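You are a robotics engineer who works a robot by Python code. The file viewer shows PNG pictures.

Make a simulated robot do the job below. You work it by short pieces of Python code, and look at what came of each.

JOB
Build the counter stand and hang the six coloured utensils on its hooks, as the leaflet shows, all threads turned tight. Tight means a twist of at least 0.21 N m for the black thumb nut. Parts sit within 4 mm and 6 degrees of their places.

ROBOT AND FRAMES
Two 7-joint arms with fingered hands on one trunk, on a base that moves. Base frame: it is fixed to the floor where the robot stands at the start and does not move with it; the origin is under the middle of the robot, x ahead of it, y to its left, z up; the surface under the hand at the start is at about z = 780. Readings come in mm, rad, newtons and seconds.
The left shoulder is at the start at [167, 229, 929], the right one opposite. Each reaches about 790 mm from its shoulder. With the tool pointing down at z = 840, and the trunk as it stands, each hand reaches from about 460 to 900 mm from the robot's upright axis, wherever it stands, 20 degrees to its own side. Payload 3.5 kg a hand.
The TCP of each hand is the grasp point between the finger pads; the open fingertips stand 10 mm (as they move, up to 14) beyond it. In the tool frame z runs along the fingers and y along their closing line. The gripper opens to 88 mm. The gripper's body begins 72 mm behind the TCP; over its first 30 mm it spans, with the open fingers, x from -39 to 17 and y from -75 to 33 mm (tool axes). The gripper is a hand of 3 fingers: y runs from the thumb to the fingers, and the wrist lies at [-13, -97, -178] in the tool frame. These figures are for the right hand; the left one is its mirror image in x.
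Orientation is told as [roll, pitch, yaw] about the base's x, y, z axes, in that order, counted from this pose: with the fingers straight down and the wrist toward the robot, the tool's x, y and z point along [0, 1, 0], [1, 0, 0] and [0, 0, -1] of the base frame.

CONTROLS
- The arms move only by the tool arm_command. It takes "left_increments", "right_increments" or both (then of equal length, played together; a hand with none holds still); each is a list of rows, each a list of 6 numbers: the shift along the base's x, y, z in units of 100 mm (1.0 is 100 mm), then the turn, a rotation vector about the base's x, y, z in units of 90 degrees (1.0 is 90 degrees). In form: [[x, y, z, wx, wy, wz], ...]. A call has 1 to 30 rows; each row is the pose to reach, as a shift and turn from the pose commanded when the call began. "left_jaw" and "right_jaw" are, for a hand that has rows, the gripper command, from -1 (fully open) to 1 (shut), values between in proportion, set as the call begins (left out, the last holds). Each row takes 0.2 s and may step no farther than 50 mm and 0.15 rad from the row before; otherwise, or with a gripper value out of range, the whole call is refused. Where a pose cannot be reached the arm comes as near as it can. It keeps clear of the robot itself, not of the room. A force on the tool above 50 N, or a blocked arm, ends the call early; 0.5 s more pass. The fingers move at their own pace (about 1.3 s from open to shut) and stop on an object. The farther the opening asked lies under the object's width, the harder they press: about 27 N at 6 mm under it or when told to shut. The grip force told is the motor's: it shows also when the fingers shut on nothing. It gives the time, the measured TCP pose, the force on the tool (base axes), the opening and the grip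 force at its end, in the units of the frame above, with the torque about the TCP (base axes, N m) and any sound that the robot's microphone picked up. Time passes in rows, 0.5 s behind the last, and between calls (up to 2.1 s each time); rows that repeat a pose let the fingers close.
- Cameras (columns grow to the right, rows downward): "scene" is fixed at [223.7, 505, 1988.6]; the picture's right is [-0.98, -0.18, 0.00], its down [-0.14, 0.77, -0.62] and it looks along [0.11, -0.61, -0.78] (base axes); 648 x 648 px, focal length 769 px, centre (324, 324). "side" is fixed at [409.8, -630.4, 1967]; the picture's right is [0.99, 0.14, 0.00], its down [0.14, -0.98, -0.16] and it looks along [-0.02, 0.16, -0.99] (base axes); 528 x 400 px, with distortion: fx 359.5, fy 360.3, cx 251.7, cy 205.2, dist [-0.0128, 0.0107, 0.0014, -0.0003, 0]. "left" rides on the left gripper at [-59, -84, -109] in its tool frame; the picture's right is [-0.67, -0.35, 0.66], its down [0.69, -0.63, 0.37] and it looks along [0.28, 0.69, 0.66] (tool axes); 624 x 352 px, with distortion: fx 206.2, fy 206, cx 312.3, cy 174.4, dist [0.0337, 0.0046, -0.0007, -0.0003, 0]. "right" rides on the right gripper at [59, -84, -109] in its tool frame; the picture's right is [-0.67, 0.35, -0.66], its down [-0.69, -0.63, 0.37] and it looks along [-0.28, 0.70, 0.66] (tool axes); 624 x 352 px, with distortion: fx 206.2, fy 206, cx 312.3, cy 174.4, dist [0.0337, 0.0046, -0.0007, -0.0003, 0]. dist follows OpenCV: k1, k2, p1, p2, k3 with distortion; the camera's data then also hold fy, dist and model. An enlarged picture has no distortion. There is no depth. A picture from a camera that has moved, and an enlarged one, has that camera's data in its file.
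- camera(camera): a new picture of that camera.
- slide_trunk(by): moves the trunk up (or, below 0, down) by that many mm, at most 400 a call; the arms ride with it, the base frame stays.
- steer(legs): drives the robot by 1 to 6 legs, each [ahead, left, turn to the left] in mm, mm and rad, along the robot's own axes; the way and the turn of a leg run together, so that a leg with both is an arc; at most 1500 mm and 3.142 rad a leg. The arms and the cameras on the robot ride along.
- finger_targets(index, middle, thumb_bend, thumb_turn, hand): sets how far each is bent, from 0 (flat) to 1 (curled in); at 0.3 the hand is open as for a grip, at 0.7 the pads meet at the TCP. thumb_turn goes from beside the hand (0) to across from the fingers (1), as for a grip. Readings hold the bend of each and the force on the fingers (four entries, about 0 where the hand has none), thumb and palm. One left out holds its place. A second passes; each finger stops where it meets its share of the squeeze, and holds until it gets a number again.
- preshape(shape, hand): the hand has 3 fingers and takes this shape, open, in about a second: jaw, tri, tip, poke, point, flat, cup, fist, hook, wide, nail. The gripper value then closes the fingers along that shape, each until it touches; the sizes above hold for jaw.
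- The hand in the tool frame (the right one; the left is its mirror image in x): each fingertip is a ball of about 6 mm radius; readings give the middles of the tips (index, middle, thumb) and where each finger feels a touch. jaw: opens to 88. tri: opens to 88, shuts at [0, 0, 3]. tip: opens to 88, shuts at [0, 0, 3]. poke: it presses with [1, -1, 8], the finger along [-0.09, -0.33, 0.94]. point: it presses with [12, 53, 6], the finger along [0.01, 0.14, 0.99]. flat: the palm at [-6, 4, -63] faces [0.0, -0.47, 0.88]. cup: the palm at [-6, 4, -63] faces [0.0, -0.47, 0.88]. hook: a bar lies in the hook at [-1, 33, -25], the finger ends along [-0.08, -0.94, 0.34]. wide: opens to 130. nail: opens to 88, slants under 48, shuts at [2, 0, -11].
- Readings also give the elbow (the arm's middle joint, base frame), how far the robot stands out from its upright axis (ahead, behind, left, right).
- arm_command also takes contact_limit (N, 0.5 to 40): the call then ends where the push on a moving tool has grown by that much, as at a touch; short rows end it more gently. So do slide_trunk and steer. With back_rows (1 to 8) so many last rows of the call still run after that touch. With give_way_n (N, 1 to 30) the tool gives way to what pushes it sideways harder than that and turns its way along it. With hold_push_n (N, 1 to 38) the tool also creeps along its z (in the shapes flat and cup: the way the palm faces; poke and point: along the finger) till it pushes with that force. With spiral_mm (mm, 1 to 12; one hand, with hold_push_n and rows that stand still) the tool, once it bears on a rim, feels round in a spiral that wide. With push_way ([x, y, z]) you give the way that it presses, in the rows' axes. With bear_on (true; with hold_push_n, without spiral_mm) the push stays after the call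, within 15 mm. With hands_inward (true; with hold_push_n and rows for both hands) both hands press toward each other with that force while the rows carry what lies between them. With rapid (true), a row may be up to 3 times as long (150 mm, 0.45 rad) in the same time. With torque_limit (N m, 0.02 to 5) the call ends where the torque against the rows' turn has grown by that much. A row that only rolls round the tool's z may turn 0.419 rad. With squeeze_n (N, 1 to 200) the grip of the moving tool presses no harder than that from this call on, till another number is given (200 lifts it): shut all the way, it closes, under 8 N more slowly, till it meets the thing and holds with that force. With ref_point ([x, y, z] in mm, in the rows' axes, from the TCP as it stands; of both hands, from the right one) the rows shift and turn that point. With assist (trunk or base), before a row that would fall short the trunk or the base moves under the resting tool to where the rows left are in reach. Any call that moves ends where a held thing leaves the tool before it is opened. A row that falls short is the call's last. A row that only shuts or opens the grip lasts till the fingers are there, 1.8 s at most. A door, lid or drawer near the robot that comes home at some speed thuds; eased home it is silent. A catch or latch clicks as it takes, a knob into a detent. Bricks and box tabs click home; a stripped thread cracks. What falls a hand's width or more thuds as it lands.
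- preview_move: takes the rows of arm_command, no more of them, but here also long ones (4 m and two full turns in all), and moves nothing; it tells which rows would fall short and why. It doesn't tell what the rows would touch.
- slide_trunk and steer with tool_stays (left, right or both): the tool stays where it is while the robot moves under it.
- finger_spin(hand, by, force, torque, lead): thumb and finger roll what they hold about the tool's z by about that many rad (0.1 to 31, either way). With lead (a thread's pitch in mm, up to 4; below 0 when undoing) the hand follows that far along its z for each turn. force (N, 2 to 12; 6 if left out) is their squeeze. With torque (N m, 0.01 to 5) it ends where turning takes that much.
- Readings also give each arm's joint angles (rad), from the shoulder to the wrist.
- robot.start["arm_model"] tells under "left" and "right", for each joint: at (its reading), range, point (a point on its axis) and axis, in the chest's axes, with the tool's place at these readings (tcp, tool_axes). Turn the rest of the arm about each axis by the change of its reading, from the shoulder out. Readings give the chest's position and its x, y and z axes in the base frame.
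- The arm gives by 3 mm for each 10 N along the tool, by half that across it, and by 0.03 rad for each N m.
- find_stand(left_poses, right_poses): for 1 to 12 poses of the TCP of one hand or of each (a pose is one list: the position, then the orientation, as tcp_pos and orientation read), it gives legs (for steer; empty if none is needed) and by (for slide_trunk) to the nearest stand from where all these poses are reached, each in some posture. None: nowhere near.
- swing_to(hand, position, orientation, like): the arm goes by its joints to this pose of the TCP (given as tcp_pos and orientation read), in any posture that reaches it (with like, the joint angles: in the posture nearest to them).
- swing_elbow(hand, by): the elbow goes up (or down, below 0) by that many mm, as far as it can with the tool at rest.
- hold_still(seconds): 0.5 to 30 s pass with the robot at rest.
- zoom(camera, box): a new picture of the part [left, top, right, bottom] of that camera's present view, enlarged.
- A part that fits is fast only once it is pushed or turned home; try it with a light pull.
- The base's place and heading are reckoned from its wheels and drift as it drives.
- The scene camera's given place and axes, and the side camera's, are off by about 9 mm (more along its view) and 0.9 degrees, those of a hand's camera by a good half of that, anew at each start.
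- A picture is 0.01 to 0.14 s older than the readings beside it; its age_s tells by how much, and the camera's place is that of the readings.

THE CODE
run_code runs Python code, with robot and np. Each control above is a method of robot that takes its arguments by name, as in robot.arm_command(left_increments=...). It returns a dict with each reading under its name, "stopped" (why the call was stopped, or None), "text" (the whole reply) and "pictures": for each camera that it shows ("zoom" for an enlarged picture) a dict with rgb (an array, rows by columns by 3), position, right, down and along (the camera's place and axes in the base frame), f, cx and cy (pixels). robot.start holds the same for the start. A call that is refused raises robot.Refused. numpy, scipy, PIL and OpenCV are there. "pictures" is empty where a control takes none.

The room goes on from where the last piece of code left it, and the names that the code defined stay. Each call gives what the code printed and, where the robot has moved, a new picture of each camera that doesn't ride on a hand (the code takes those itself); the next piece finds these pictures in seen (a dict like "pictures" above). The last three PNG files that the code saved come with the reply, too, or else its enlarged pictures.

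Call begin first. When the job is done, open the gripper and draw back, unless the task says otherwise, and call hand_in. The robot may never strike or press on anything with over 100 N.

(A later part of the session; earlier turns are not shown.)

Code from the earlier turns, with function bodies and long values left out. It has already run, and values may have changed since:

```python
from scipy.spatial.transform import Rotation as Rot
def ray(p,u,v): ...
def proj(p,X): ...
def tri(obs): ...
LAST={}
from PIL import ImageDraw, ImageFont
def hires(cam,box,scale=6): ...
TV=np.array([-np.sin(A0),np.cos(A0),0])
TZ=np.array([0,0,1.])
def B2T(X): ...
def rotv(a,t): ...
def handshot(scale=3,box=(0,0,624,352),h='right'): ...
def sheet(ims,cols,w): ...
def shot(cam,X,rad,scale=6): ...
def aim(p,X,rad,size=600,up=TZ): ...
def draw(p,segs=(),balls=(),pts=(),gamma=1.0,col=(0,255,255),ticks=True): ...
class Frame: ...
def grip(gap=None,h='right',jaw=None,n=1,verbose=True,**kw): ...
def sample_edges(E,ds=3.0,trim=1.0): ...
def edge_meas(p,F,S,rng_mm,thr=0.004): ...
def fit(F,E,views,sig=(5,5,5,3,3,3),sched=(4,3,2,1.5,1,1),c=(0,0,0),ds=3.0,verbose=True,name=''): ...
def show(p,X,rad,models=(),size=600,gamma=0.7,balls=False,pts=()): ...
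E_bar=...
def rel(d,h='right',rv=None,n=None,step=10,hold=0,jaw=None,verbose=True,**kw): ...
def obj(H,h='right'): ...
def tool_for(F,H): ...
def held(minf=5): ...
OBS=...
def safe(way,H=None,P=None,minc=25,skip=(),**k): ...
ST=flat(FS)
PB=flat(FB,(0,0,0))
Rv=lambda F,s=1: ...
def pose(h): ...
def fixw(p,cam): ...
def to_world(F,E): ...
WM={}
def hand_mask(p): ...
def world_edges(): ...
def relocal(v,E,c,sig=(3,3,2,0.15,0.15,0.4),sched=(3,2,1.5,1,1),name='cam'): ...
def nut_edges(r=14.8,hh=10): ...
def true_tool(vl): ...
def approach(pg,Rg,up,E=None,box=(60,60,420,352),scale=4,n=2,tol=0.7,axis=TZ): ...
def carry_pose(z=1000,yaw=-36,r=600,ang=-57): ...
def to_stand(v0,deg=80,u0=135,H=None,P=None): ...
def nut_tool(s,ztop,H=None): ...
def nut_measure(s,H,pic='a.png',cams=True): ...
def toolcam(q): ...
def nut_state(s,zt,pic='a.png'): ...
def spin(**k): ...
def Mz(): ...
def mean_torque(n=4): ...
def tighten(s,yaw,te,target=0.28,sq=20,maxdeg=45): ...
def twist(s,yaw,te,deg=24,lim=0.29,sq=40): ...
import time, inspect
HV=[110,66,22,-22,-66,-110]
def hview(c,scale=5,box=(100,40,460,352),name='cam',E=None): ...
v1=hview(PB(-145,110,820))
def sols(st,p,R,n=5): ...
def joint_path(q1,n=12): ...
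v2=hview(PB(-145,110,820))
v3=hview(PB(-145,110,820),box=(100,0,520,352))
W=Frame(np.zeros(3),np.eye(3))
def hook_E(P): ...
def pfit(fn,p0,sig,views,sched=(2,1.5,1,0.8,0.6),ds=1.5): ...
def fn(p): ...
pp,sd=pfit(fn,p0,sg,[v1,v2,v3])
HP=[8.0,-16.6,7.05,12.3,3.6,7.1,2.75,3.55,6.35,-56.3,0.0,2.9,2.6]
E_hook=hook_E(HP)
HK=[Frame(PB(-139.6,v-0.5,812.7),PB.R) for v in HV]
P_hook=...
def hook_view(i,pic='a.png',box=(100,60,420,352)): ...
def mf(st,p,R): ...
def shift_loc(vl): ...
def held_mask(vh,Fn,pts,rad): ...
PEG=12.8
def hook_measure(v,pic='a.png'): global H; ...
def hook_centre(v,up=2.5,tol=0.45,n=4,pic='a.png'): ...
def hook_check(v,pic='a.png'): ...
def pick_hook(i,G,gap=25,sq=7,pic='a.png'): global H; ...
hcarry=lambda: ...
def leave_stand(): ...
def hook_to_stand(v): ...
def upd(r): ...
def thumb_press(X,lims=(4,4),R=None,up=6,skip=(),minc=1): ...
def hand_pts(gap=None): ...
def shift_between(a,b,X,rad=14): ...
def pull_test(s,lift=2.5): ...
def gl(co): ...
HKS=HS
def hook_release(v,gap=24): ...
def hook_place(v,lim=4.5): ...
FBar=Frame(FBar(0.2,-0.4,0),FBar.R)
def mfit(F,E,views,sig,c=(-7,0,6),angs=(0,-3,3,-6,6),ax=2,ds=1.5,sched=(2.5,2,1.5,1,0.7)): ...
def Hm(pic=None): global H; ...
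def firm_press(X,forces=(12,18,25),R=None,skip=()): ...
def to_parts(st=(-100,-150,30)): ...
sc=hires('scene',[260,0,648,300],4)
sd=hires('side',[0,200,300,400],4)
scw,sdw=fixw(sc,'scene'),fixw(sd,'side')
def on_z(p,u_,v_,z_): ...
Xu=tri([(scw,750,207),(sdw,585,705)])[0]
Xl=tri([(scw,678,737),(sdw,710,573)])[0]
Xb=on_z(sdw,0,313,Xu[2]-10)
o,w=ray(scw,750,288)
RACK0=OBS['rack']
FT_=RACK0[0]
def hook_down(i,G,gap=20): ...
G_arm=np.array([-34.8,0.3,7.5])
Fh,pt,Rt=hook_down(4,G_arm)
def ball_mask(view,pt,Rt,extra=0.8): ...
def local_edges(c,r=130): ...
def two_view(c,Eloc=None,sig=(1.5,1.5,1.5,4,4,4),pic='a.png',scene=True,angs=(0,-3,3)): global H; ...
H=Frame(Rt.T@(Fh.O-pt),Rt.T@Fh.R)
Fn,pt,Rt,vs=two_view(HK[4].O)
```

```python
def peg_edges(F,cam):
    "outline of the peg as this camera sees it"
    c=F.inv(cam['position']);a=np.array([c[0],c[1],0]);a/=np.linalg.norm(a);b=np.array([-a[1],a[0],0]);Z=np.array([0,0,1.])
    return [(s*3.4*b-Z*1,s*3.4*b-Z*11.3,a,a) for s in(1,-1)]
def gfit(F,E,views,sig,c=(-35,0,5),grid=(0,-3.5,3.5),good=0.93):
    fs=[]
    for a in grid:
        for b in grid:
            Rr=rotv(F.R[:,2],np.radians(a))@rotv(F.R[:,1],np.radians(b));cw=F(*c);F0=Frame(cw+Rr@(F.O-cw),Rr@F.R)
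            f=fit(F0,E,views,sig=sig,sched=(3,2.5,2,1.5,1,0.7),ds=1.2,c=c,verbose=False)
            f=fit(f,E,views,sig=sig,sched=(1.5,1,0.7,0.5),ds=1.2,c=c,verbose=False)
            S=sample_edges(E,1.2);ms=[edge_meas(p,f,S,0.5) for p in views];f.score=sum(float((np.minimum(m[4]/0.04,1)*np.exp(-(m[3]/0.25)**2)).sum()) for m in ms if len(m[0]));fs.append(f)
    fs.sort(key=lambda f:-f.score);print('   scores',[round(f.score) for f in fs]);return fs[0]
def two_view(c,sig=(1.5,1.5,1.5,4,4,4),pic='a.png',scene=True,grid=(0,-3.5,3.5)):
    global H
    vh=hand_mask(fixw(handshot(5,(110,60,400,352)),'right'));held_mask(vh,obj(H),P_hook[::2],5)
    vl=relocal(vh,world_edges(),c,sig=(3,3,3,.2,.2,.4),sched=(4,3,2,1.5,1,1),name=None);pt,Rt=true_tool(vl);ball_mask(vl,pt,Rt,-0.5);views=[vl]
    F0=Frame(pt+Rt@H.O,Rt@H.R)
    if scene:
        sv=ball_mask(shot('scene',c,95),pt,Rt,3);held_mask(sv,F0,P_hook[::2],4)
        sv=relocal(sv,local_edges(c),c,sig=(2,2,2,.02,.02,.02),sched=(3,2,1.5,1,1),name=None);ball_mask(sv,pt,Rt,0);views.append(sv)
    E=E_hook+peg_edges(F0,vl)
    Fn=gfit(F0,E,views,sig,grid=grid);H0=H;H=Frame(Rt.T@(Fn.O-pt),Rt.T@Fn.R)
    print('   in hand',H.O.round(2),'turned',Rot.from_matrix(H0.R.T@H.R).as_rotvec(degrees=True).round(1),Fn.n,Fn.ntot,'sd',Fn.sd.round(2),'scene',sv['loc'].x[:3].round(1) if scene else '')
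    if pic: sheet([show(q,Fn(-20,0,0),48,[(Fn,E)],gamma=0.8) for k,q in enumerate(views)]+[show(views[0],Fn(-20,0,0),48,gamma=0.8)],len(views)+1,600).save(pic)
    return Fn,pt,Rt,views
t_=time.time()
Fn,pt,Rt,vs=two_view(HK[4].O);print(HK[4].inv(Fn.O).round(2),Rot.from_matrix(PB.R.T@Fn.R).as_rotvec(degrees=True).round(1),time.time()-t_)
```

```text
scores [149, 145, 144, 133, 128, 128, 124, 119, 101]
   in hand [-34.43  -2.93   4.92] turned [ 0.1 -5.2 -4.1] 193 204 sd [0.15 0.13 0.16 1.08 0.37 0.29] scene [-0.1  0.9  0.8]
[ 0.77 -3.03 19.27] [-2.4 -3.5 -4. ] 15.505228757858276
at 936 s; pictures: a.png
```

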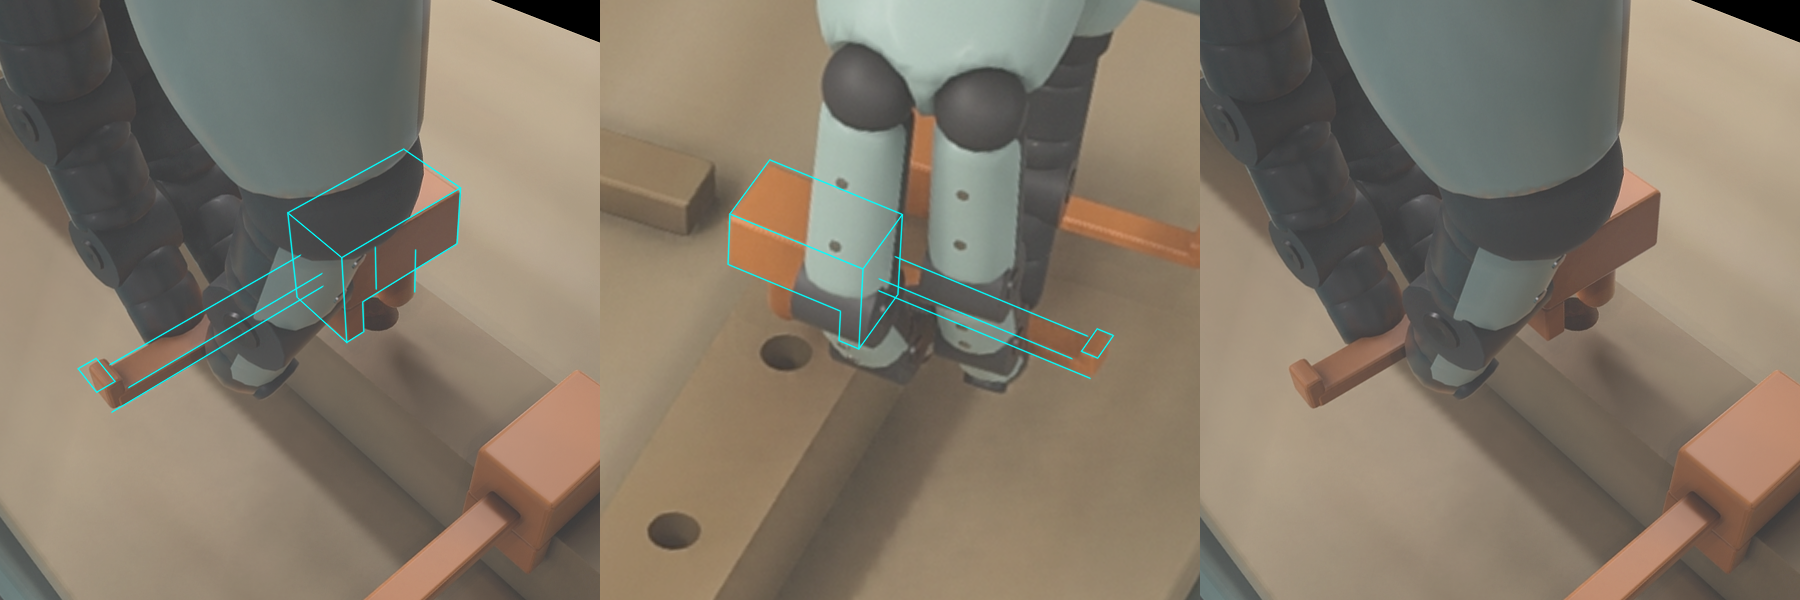

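```python
H2=H
upd(robot.hold_still(seconds=5));held(3)
Fn,pt,Rt,vs=two_view(HK[4].O,grid=(0,-2.5,2.5));Hb=H
Fn1,pt,Rt,vs=two_view(HK[4].O,scene=False,pic=None,grid=(0,));print('hand only: peg tip differs by',Fn.inv(Fn1(0,0,-PEG)).round(2));H=Hb
```

```text
ff [4.7, 2.3, 0.1, 0.0, 7.1, 0.1] [[4.8, 7.3, 2.9], [-10.0, 7.7, 3.3], [0.4, -6.9, 2.9]] 2.4 OK
   scores [163, 162, 162, 161, 161, 160, 159, 159, 134]
   in hand [-34.18  -1.48   6.91] turned [1.2 3.1 2.8] 200 209 sd [0.15 0.13 0.16 0.97 0.34 0.28] scene [-0.1  0.8  0.7]
   scores [99]
   in hand [-34.85  -0.95   7.74] turned [-0.3  1.3  0.9] 124 130 sd [0.52 0.74 0.94 1.23 0.84 0.68] scene 
hand only: peg tip differs by [  0.38   0.51 -13.62]
at 941 s; pictures: scene, side, a.png
```

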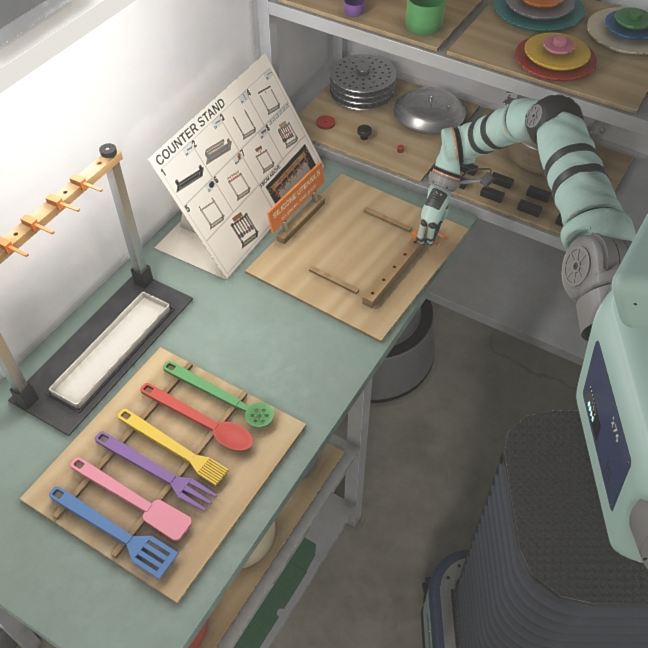

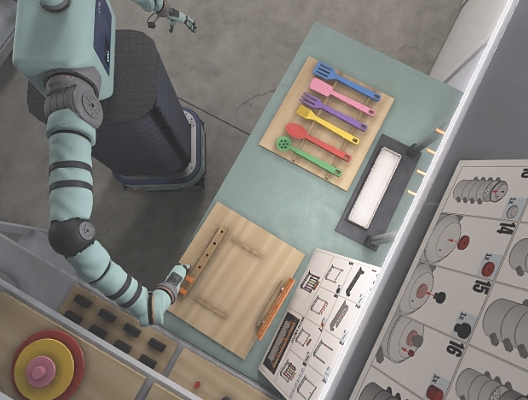

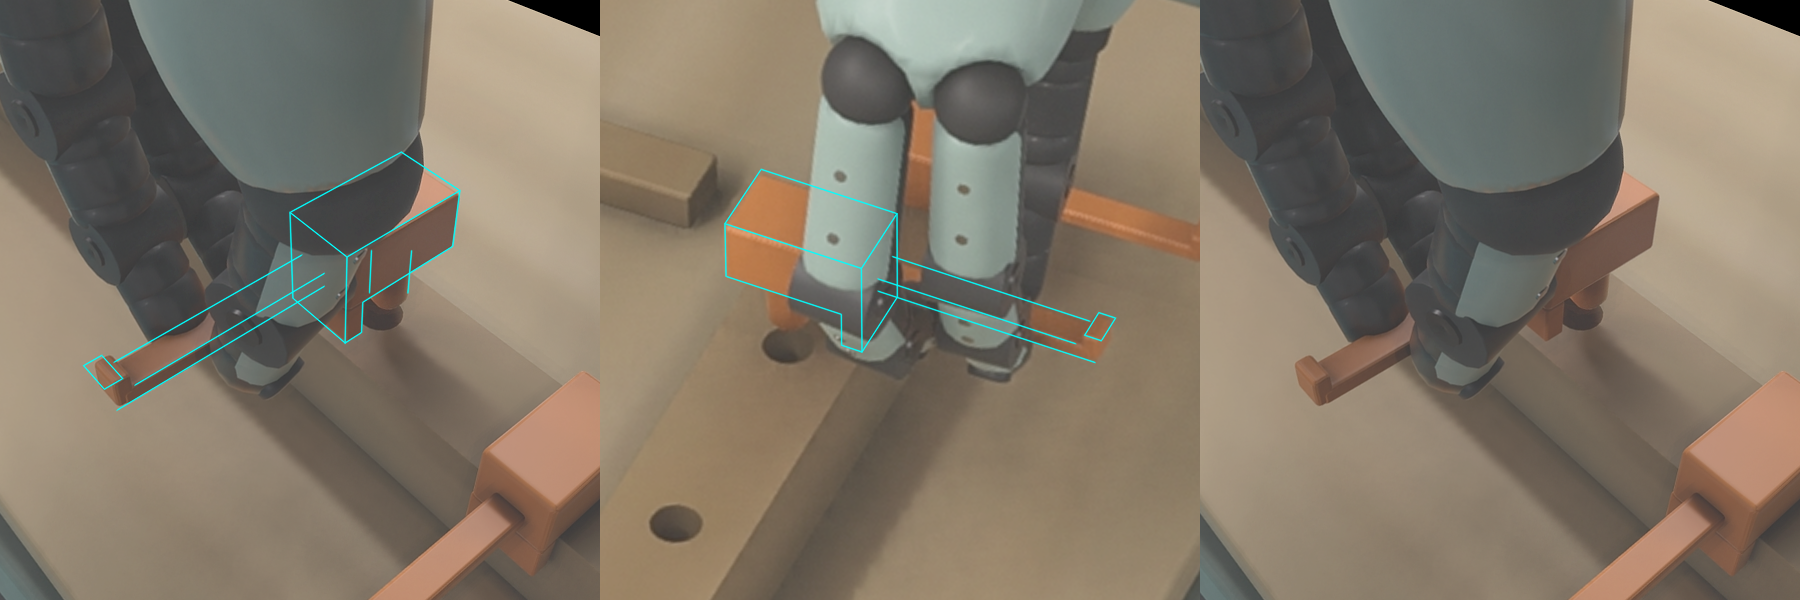

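```python
def Hm2(grid=(0,-3,3)):
    global H
    z=ball_mask(toolcam(hires('right',[200,130,420,310],6)),np.zeros(3),np.eye(3),-0.5);H0=H
    H=gfit(H,E_hook+peg_edges(H,z),[z],(.5,.5,.5,3,4,4),grid=grid)
    print('   in hand',H.O.round(2),'grip point',H(-35,0,5).round(2),'turned',Rot.from_matrix(H0.R.T@H.R).as_rotvec(degrees=True).round(1),H.n,H.ntot);return z
def end_to_stand(v):
    p,R=pose('right');pc,Rc=hcarry()
    safe([(p+TZ*14,R),(p+TZ*20+PB.v*80,R),(pc,Rc)],H=H,P=P_hook,skip=('hooks','rail'),minc=8,verbose=False);assert held(3)
    to_stand(-19+v-200,80,136,H=H,P=P_hook);assert held(3)
    Hm2();pt,Rt=tool_for(Frame(FBar(0,v,26),FBar.R),H)
    safe([(pt-ST.u*130,Rt),(pt-ST.u*45+TZ*3,Rt)],H=H,P=P_hook,minc=6);assert held(3)
    vl=hview(ST(0,v,1125),4,(100,60,420,352));shift_loc(vl)
OBS['postR']=(ST,(-15,-187,780),(15,-156.5,1141));OBS['postL']=(ST,(-15,156.5,780),(15,187,1141))
v=-145
end_to_stand(v)
Fn,pt,Rt,vs=two_view(FBar(0,v,0),sig=(.7,.7,.7,3,4,4));print(FBar.inv(Fn.O).round(2),Rot.from_matrix(FBar.R.T@Fn.R).as_rotvec(degrees=True).round(1))
```

```text
ff [4.3, 3.0, 0.0, 0.1, 7.5, 0.0] [[5.7, 7.5, 3.4], [-9.1, 6.7, 3.3], [1.2, -5.9, 3.2]] 2.4 OK
drive clearance [('base/table', 92), ('rack', 115), ('utensils', 123), ('rail', 127)]
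drive None [  75.1 -358.9   82. ] [449.0, 265.0, 463.0, 601.0]
localize: peak 2.5, inliers 1019/1222, dz -0.2, sd [0.06 0.06 0.02] hand moved by [-5.6 -3.8 -0. ] turn -0.24 base [  68.2 -360.3   80.2]
drive clearance [('base/table', 22), ('arm-87', 81), ('arm-29', 104), ('lamp', 113)]
drive None [ 136.3 -365.9   80.1] [451.0, 265.0, 461.0, 603.0]
   ff [4.1, 2.9, 0.0, 0.1, 7.0, 0.0] [[5.7, 7.5, 3.4], [-9.1, 6.7, 3.3], [1.0, -7.1, 2.6]] 1.7 OK
   scores [100, 100, 96, 92, 90, 90, 90, 60, 58]
   in hand [-34.2   -3.     8.32] grip point [ 0.54 -0.63  2.24] turned [ 2.6  2.1 -2.5] 130 138
stop:  T [ 827.7 -165.4 1161.8] F(T) [-0.7  0.4  0.1] M [ 0.01 -0.02  0.  ] gap 1.7 q [ 0.77  2.32 -1.07  1.31 -0.75  1.35  1.7 ] elbT [ 611. -432. 1344.]
   ff [4.2, 2.8, 0.0, 0.0, 6.9, 0.0] [[5.7, 7.5, 3.4], [-9.1, 6.7, 3.3], [1.0, -7.1, 2.6]] 1.7 OK
cam fit x [ 1.16 -0.39  0.69  0.01 -0.11 -0.11] sd [0.19 0.07 0.18 0.02 0.02 0.01] inliers 2564 / 3015 [3015]
   base shifted [-2.2 -0.3  0. ]
   scores [141, 139, 139, 138, 137, 136, 135, 126, 123]
   in hand [-33.81  -3.98   7.23] turned [ 1.1 -2.4 -2.3] 202 205 sd [0.21 0.13 0.17 1.14 0.52 0.39] scene [-0.5  1.1  1.2]
[ -47.76 -146.17   31.74] [ 1.1 -2.3 -2.3]
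at 951 s; pictures: scene, side, a.png
```

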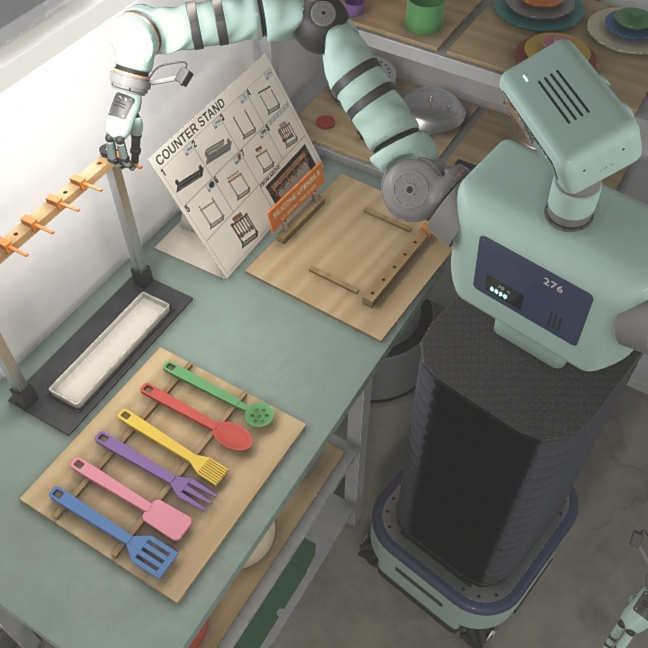

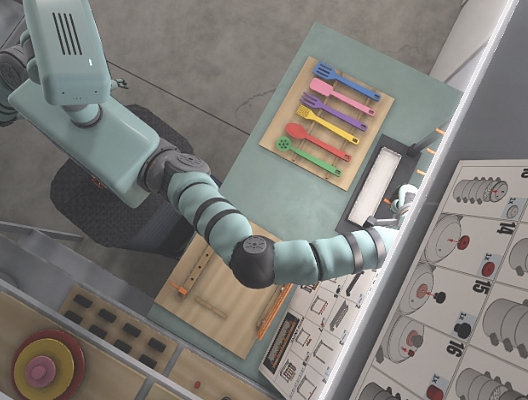

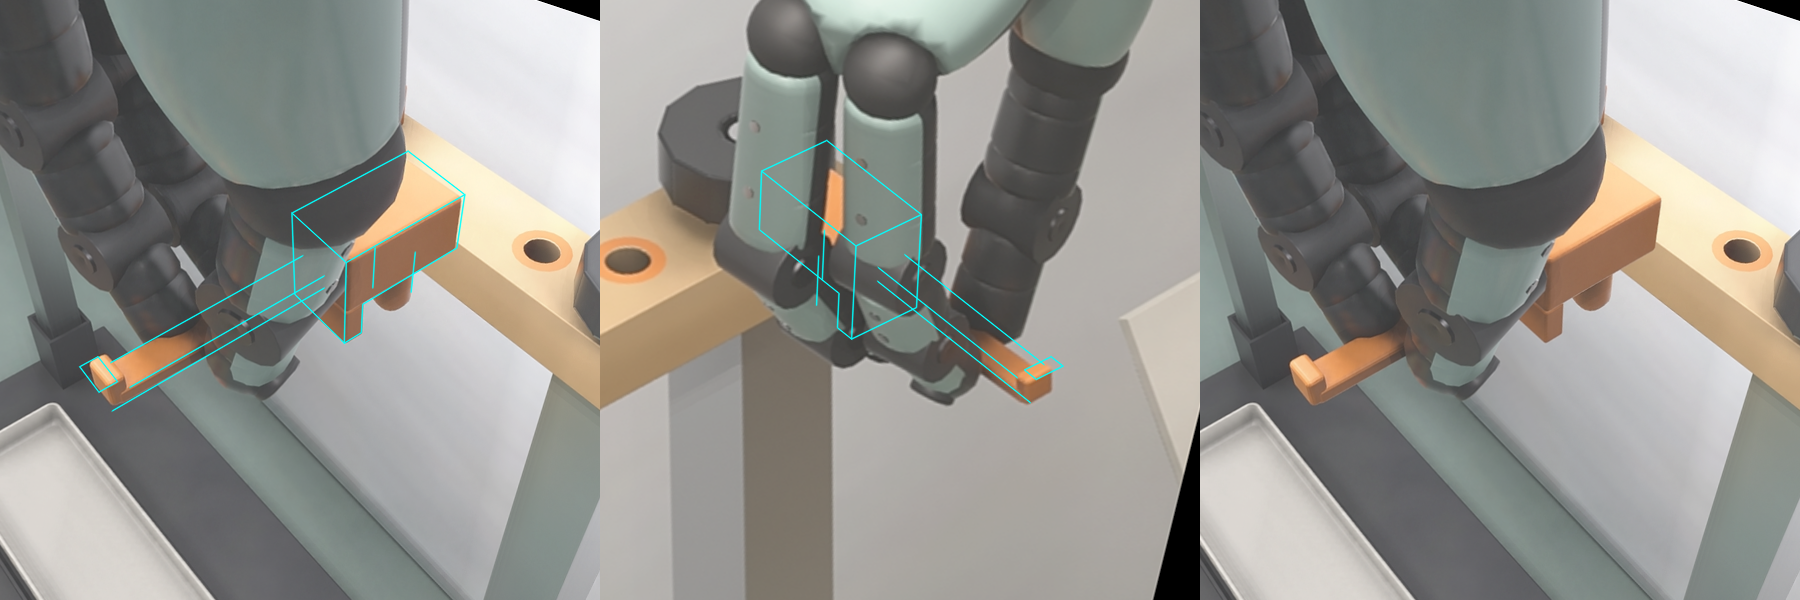

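```python
def tip_E(xt,tt,a0,zt,aw):
    X,Y,Z=np.eye(3);A=lambda *a:np.array(a,float);E=[]
    for s in(1,-1): E+=[(A(xt,s*aw,a0),A(xt,s*aw,zt),-X,s*Y),(A(xt,s*aw,zt),A(xt+tt,s*aw,zt),Z,s*Y)]
    E+=[(A(xt,-aw,zt),A(xt,aw,zt),Z,-X),(A(xt+tt,-aw,zt),A(xt+tt,aw,zt),Z,X),(A(xt,-aw,a0),A(xt,aw,a0),-X,-X)]
    return E
def fn(p):
    E=hook_E(p[:13])[:-4]+tip_E(p[9],p[11],p[7],p[8]+p[12],p[6]);out=[]
    for i in range(2):
        x=p[13+3*i:16+3*i];out+=to_world(Frame(PB(-140+x[0],HV[i]+x[1],812.7),rotv(TZ,np.radians(x[2]))@PB.R),E)
    return out
pq,sd=pfit(fn,np.r_[HP,pp[13:19]],np.r_[[.5,.5,.3,.5,.5,.5,.3,.5,.5,1,.0001,1,1],[.3,1,2]*2],[v1,v2,v3],sched=(1,0.8,0.6,0.5),ds=0.5)
print(pq.round(2))
Ew=fn(pq)
sheet([show(v_,HK[i](-52,0,6),12,[(W,Ew)]) for i,v_ in [(0,v1),(0,v2),(1,v3)]]+[show(v_,HK[i](-4,0,4),22,[(W,Ew)]) for i,v_ in [(0,v1),(1,v2),(1,v3)]],3,600).save('a.png')
vl=vs[0];S=sample_edges(E_hook+peg_edges(Fn,vl),1.0);m=edge_meas(vl,Fn,S,0.7)
q=aim(vl,Fn(-22,0,0),42,1100);I=draw(q,gamma=0.7);d_=ImageDraw.Draw(I)
for u_,v_ in proj(q,m[1]): d_.ellipse([u_-2,v_-2,u_+2,v_+2],fill=(0,0,255))
I.save('b.png')
```

```text
inl 2596 2714
[  8.01 -16.65   7.04  12.51   3.62   7.21   2.7    3.47   6.34 -56.28  -0.     2.92   2.35   0.39  -0.33   0.25   0.43  -0.69  -0.06]
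at 951 s; pictures: a.png, b.png
```

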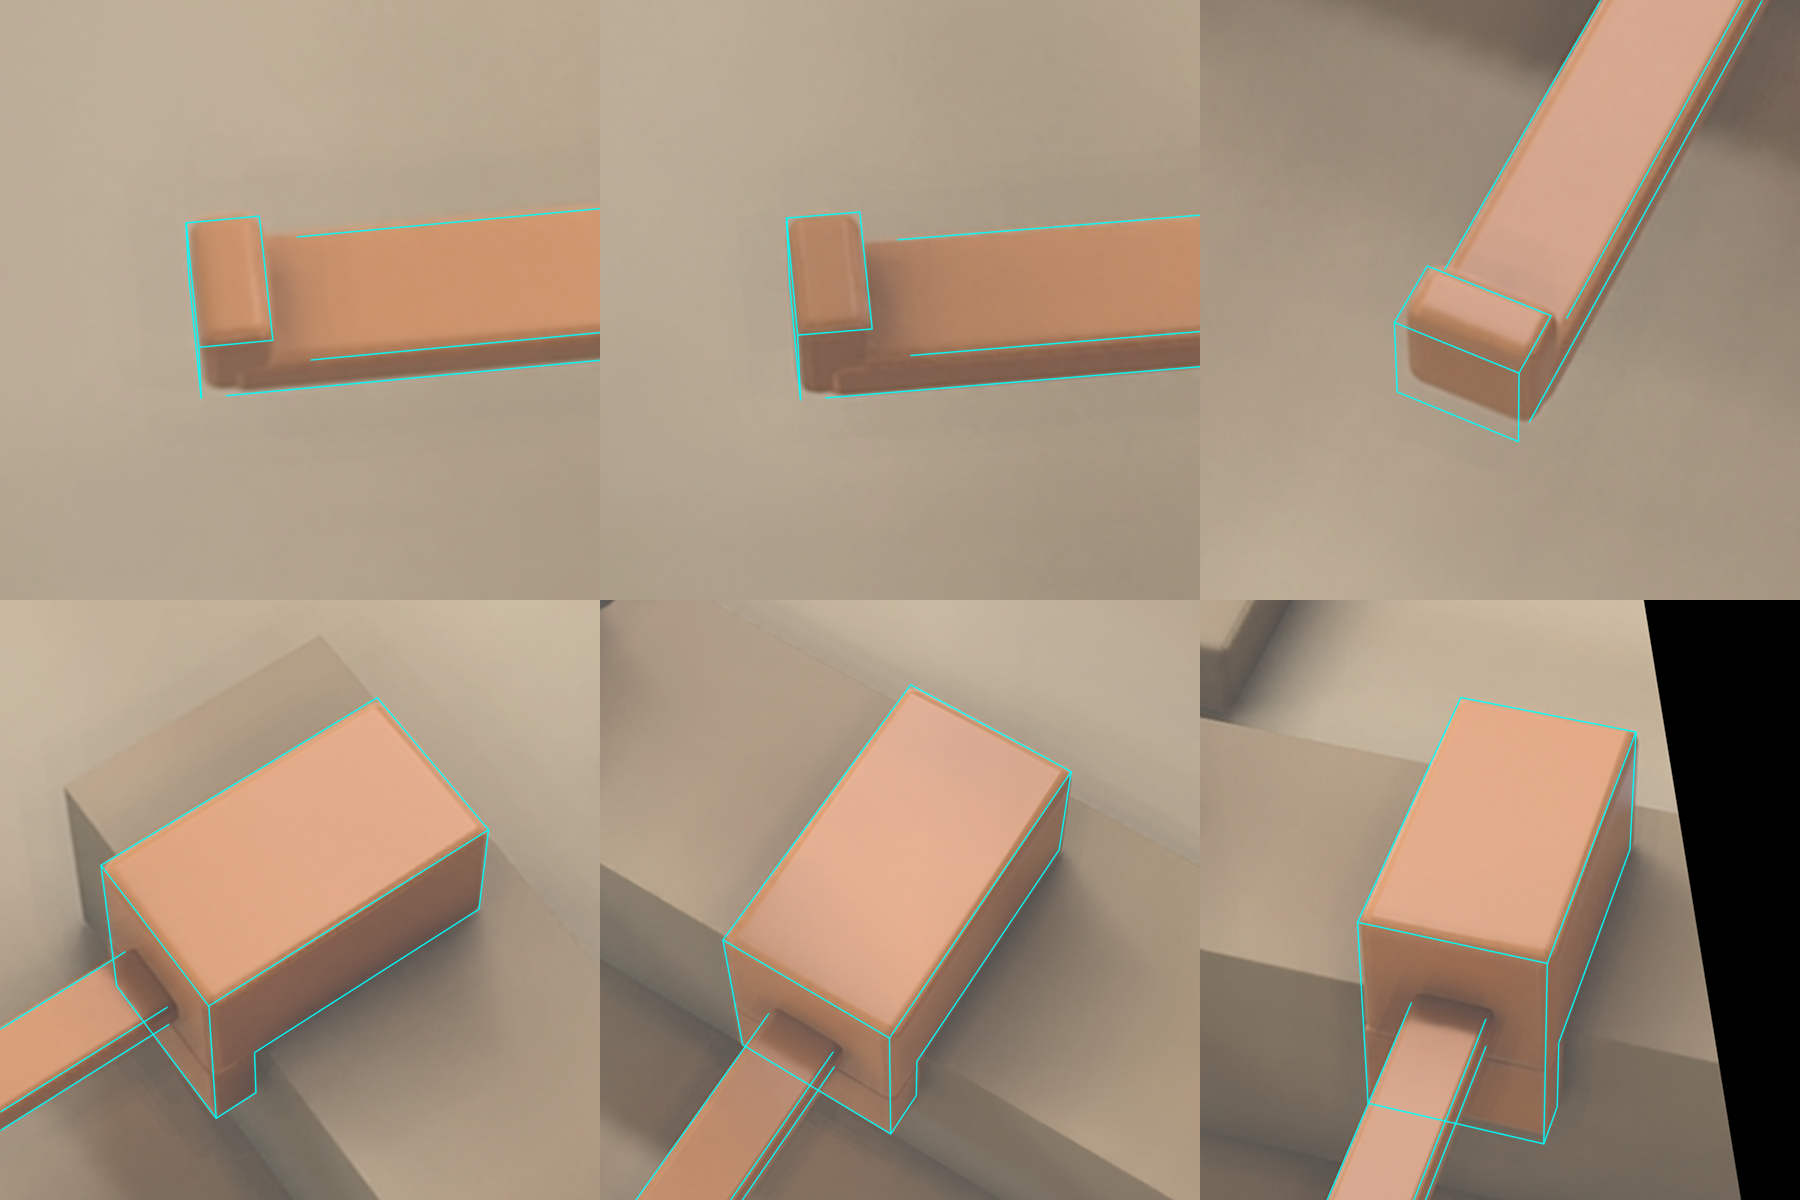

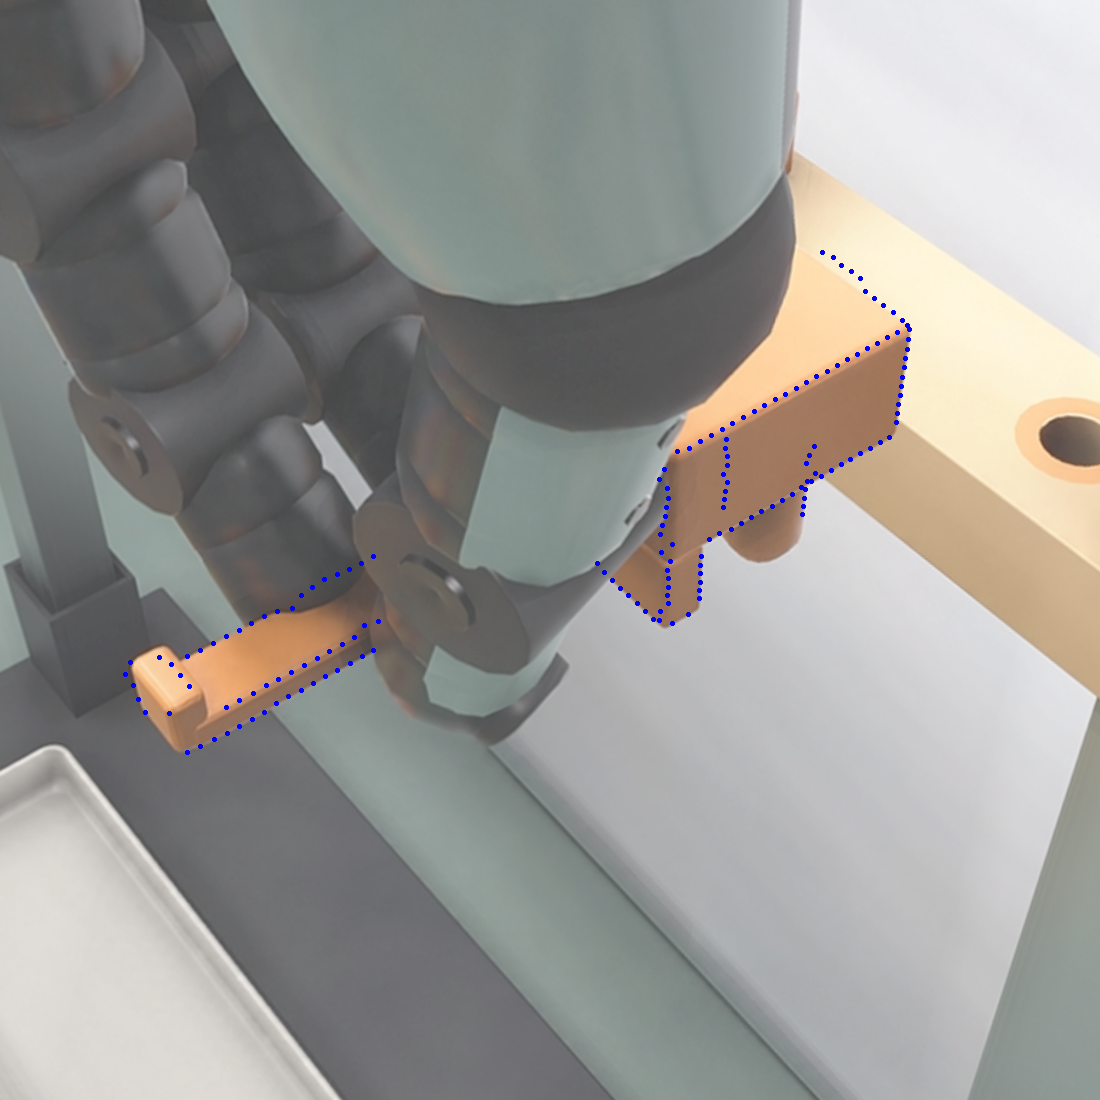

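```python
HP=[8.0,-16.6,7.05,12.3,3.6,7.1,2.72,3.55,6.35,-55.7,0.0,2.7,2.5]
E_hook=hook_E(HP)[:-4]+tip_E(-55.7,2.7,3.8,8.85,2.72)
def E_end(F,cam):
    X,Y,Z=np.eye(3);A=lambda *a:np.array(a,float);w=6.75;h=12.0;xb=7.7;xf=-16.3
    E=[(A(-15,-w,h),A(xb,-w,h),Z,-Y),(A(xb,-w,h),A(xb,3,h),Z,Z),(A(xb,-w,0),A(xb,-w,h),-Y,-Y),(A(-12.7,-w,0),A(xb,-w,0),-Y,-Y),(A(-12.7,-w,0),A(-12.7,-w,-7.1),-Y,-Y),(A(xf,-w,-7.1),A(-12.7,-w,-7.1),-Y,-Y),(A(xf,-w,-7.1),A(xf,1,-7.1),-X,-X),(A(xf,-w,-7.1),A(xf,-w,2),-X,-Y)]
    E+=[(A(-52,2.72,6.35),A(-45,2.72,6.35),Z,Z),(A(-52,-2.72,6.35),A(-40,-2.72,6.35),Z,Z),(A(-55,-2.72,3.55),A(-40,-2.72,3.55),-Y,-Y)]+tip_E(-55.7,2.7,3.8,8.85,2.72)*2
    c=F.inv(cam['position']);a=A(c[0],c[1],0);a/=np.linalg.norm(a);b=A(-a[1],a[0],0)
    P=[3.4*(np.cos(t)*a+np.sin(t)*b)-Z*11.3 for t in np.radians([-80,-50,-17,17,50,80])]
    return E+[(P[k],P[k+1],a,a) for k in range(5)]
def gfit(F,E,views,sig,c=(-35,0,5),grid=(0,-3.5,3.5),ds=0.8):
    fs=[];S=sample_edges(E,ds)
    for a in grid:
        for b in grid:
            Rr=rotv(F.R[:,2],np.radians(a))@rotv(F.R[:,1],np.radians(b));cw=F(*c);F0=Frame(cw+Rr@(F.O-cw),Rr@F.R)
            f=fit(F0,E,views,sig=sig,sched=(3,2.5,2,1.5,1.2,1,0.8,0.7),ds=ds,c=c,verbose=False)
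            ms=[edge_meas(p,f,S,0.5) for p in views];f.score=sum(float((np.minimum(m[4]/0.04,1)*np.exp(-(m[3]/0.25)**2)).sum()) for m in ms if len(m[0]));fs.append(f)
    fs.sort(key=lambda f:-f.score);f=fs[0];f.all=fs;return f
GP=np.array([0.5,-0.5,2.2])
def end_measure(v,pic=None,grid=(0,-3,3)):
    global H
    vh=hand_mask(fixw(handshot(5,(110,60,420,352)),'right'));z=toolcam(vh);z['occl']=None
    H0=H;Hs=Frame(H.O+0.6*(GP-H(-35,0,5)),H.R);E=E_end(Hs,z);H=gfit(Hs,E,[z],(.5,.5,.5,4,5,5),grid=grid)
    held_mask(vh,obj(H),P_hook[::2],5)
    vl=relocal(vh,world_edges(),ST(0,v,1125),sig=(3,3,3,.2,.2,.4),sched=(4,3,2,1.5,1,1),name=None)
    pt,Rt=true_tool(vl);Fn=Frame(pt+Rt@H.O,Rt@H.R);Fg=Frame(FBar(0,v,0),FBar.R)
    e=Fg.inv(Fn(0,0,-PEG));rv=Rot.from_matrix(Fg.R.T@Fn.R).as_rotvec(degrees=True)
    print('t',LAST['time_s'],'peg tip over hole',e.round(2),'rot',rv.round(1),'peg in hand',H(0,0,-PEG).round(2),'grip pt',H(-35,0,5).round(1),'scores',[round(f.score) for f in H.all[:4]],H.ntot,'spread',np.std([f(0,0,-PEG) for f in H.all[:4]],0).round(2),'cam',vl['loc'].n)
    if pic: X=Fn(-20,0,-3);sheet([show(vl,X,45,[(Fn,E),(FBar,E_bar)],gamma=0.8,size=800),show(vl,X,45,gamma=0.8,size=800)],2,800).save(pic)
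    return e,rv,Fn,pt,vl
e,rv,Fn,pt,vl=end_measure(v,'b.png')
pt,Rt=tool_for(Frame(FBar(0,v,PEG+12),FBar.R),H)
safe([(pt,Rt)],H=H,P=P_hook,minc=2,step=20,hold=1);assert held(3)
e,rv,Fn,pt,vl=end_measure(v,'a.png')
```

```text
t 951.5 peg tip over hole [-47.29  -0.23  17.91] rot [ 0.9 -0.3 -0.8] peg in hand [-33.93  -2.73  21.  ] grip pt [ 0.6 -0.5  2.4] scores [152, 152, 152, 151] 191 spread [0.03 0.02 0.04] cam 2363
stop:  T [ 871.9 -164.2 1155. ] F(T) [ 0.4 -0.2 -0.7] M [-0.    0.01 -0.04] gap 1.7 q [ 0.67  2.12 -0.92  0.97 -0.92  1.57  1.56] elbT [ 639. -397. 1306.]
   ff [4.1, 2.8, 0.0, 0.0, 6.9, 0.0] [[5.7, 7.5, 3.4], [-9.1, 6.7, 3.3], [1.0, -7.1, 2.6]] 1.7 OK
t 952.5 peg tip over hole [ 0.62  1.2  10.98] rot [0.  0.1 0.3] peg in hand [-33.86  -2.65  21.11] grip pt [ 0.6 -0.5  2.3] scores [153, 153, 153, 152] 191 spread [0.02 0.02 0.03] cam 2462
at 953 s; pictures: scene, side, b.png, a.png
```

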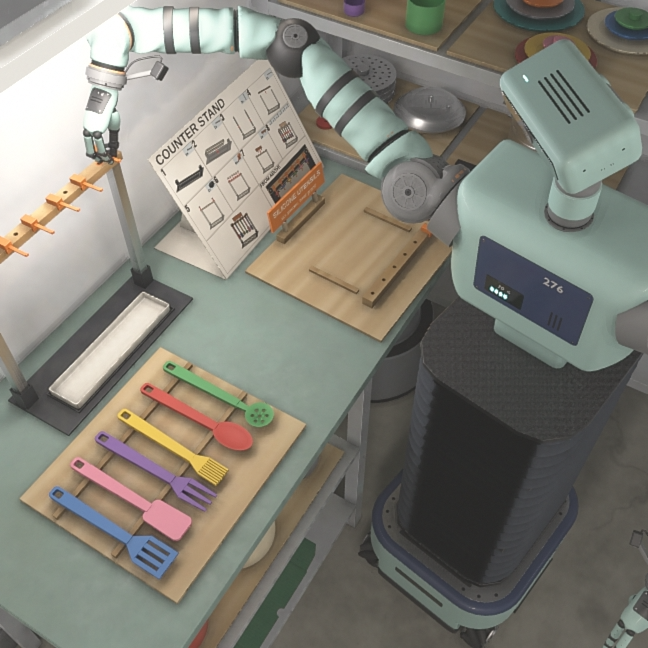

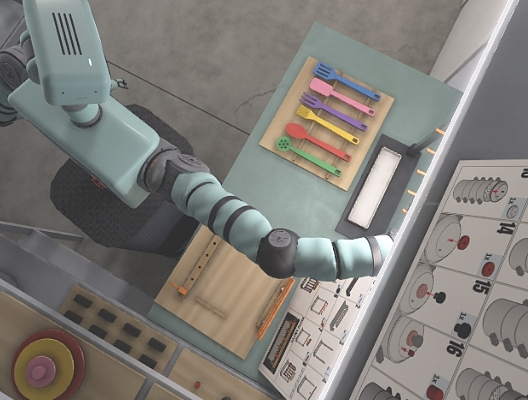

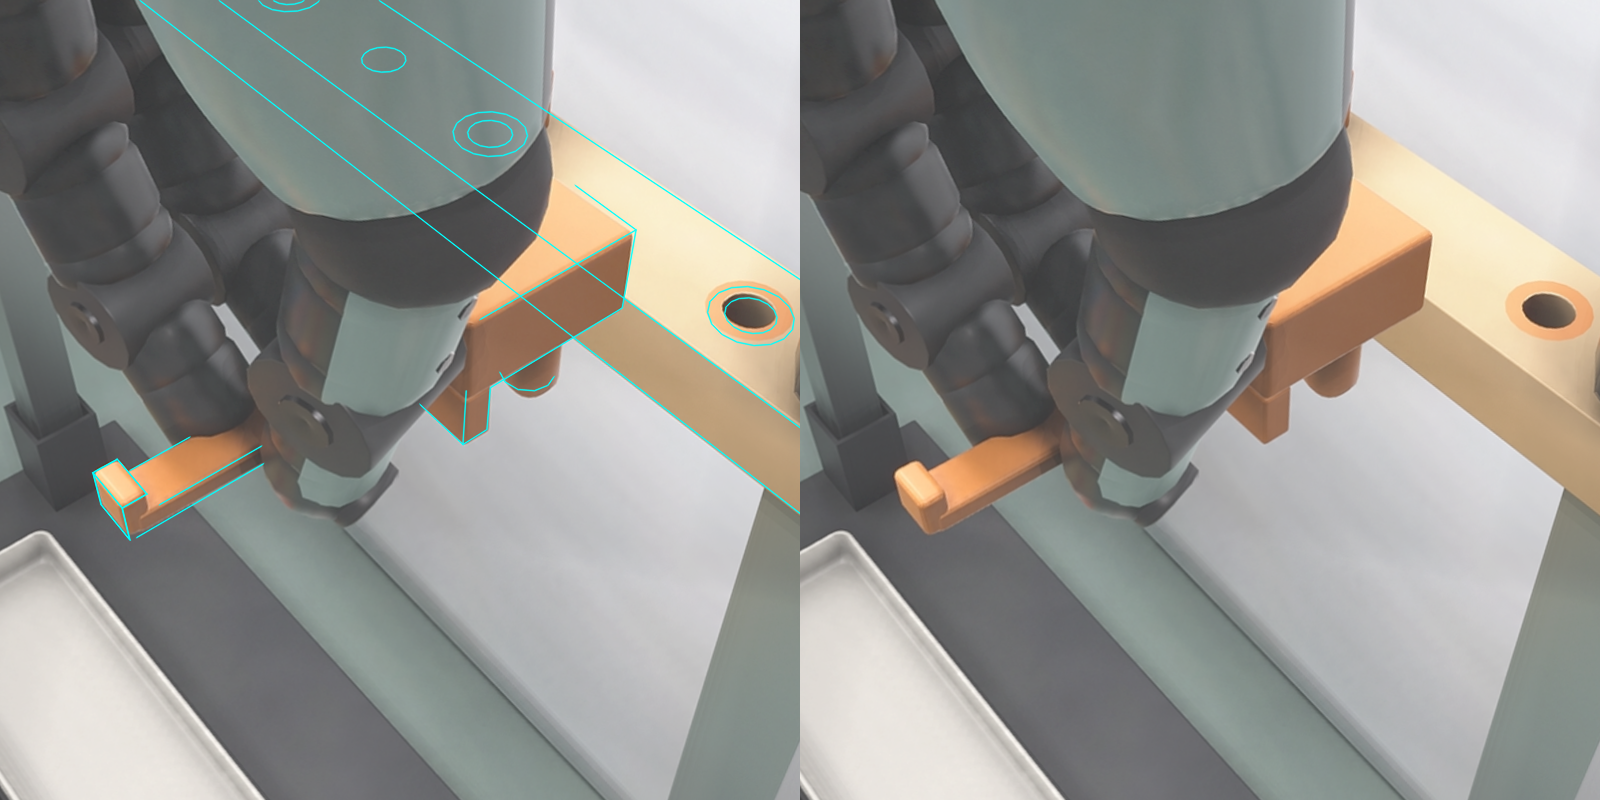

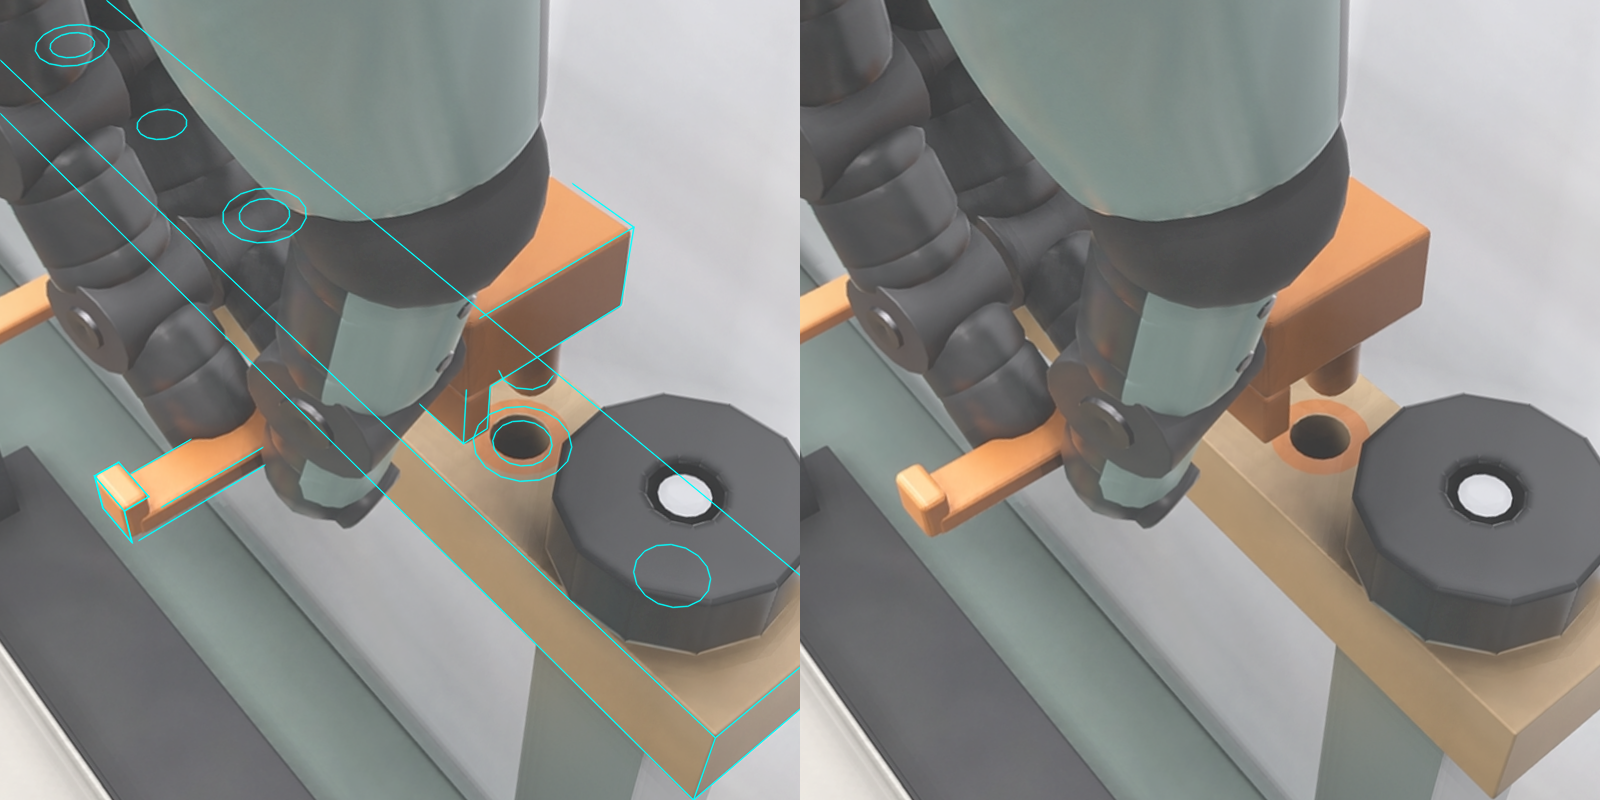

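```python
def gfit(F,E,views,sig,c=(-35,0,5),grid=(0,-3.5,3.5),ds=0.8,rolls=(0,-5,5)):
    S=sample_edges(E,ds)
    def run(F,rv,sched):
        Rr=Rot.from_rotvec(F.R@np.radians(rv)).as_matrix();cw=F(*c);F0=Frame(cw+Rr@(F.O-cw),Rr@F.R)
        f=fit(F0,E,views,sig=sig,sched=sched,ds=ds,c=c,verbose=False)
        ms=[edge_meas(p,f,S,0.5) for p in views];f.score=sum(float((np.minimum(m[4]/0.04,1)*np.exp(-(m[3]/0.25)**2)).sum()) for m in ms if len(m[0]));return f
    fs=[run(F,(0,b,a),(3,2.5,2,1.5,1.2,1,0.8)) for a,b in[(0,0)]+[(g,0) for g in grid[1:]]+[(0,g) for g in grid[1:]]];f=max(fs,key=lambda f:f.score)
    f=Frame(f.O+(F(*c)-f(*c)),f.R)
    fs=[run(f,(r_,0,0),(2,1.5,1.2,1,0.8,0.7)) for r_ in rolls]
    fs.sort(key=lambda f:-f.score);f=fs[0];f.all=fs;return f
vh=hand_mask(fixw(handshot(5,(110,60,420,352)),'right'));z=toolcam(vh);z['occl']=None
E=E_end(H,z);f=gfit(H,E+E[-5:]*2,[z],(.5,.5,.5,5,5,5),rolls=(0,-3,-6,-9,3,6))
for g in f.all: print(round(g.score),Rot.from_matrix(H.R.T@g.R).as_rotvec(degrees=True).round(1),g(0,0,-PEG).round(2),g(-35,0,5).round(2))
sheet([show(z,f(-5,0,-2),22,[(f,E)],gamma=0.8,size=800),show(z,f(-48,0,6),16,[(f,E)],gamma=0.8,size=800)],2,800).rotate(180).save('a.png')
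```

```text
161 [ 0.4 -0.2 -0.1] [-33.93  -2.55  21.  ] [ 0.55 -0.43  2.34]
160 [-0.  -0.2 -0.1] [-33.9   -2.71  21.06] [ 0.55 -0.45  2.36]
157 [ 0.2 -0.1 -0.1] [-33.89  -2.6   21.06] [ 0.57 -0.44  2.35]
155 [-0.3 -0.1 -0.1] [-33.87  -2.77  21.14] [ 0.54 -0.46  2.38]
151 [-0.5 -0.1 -0.1] [-33.86  -2.84  21.15] [ 0.55 -0.46  2.39]
151 [-0.9  0.1  0. ] [-33.79  -2.9   21.29] [ 0.55 -0.47  2.4 ]
at 953 s; pictures: a.png
```

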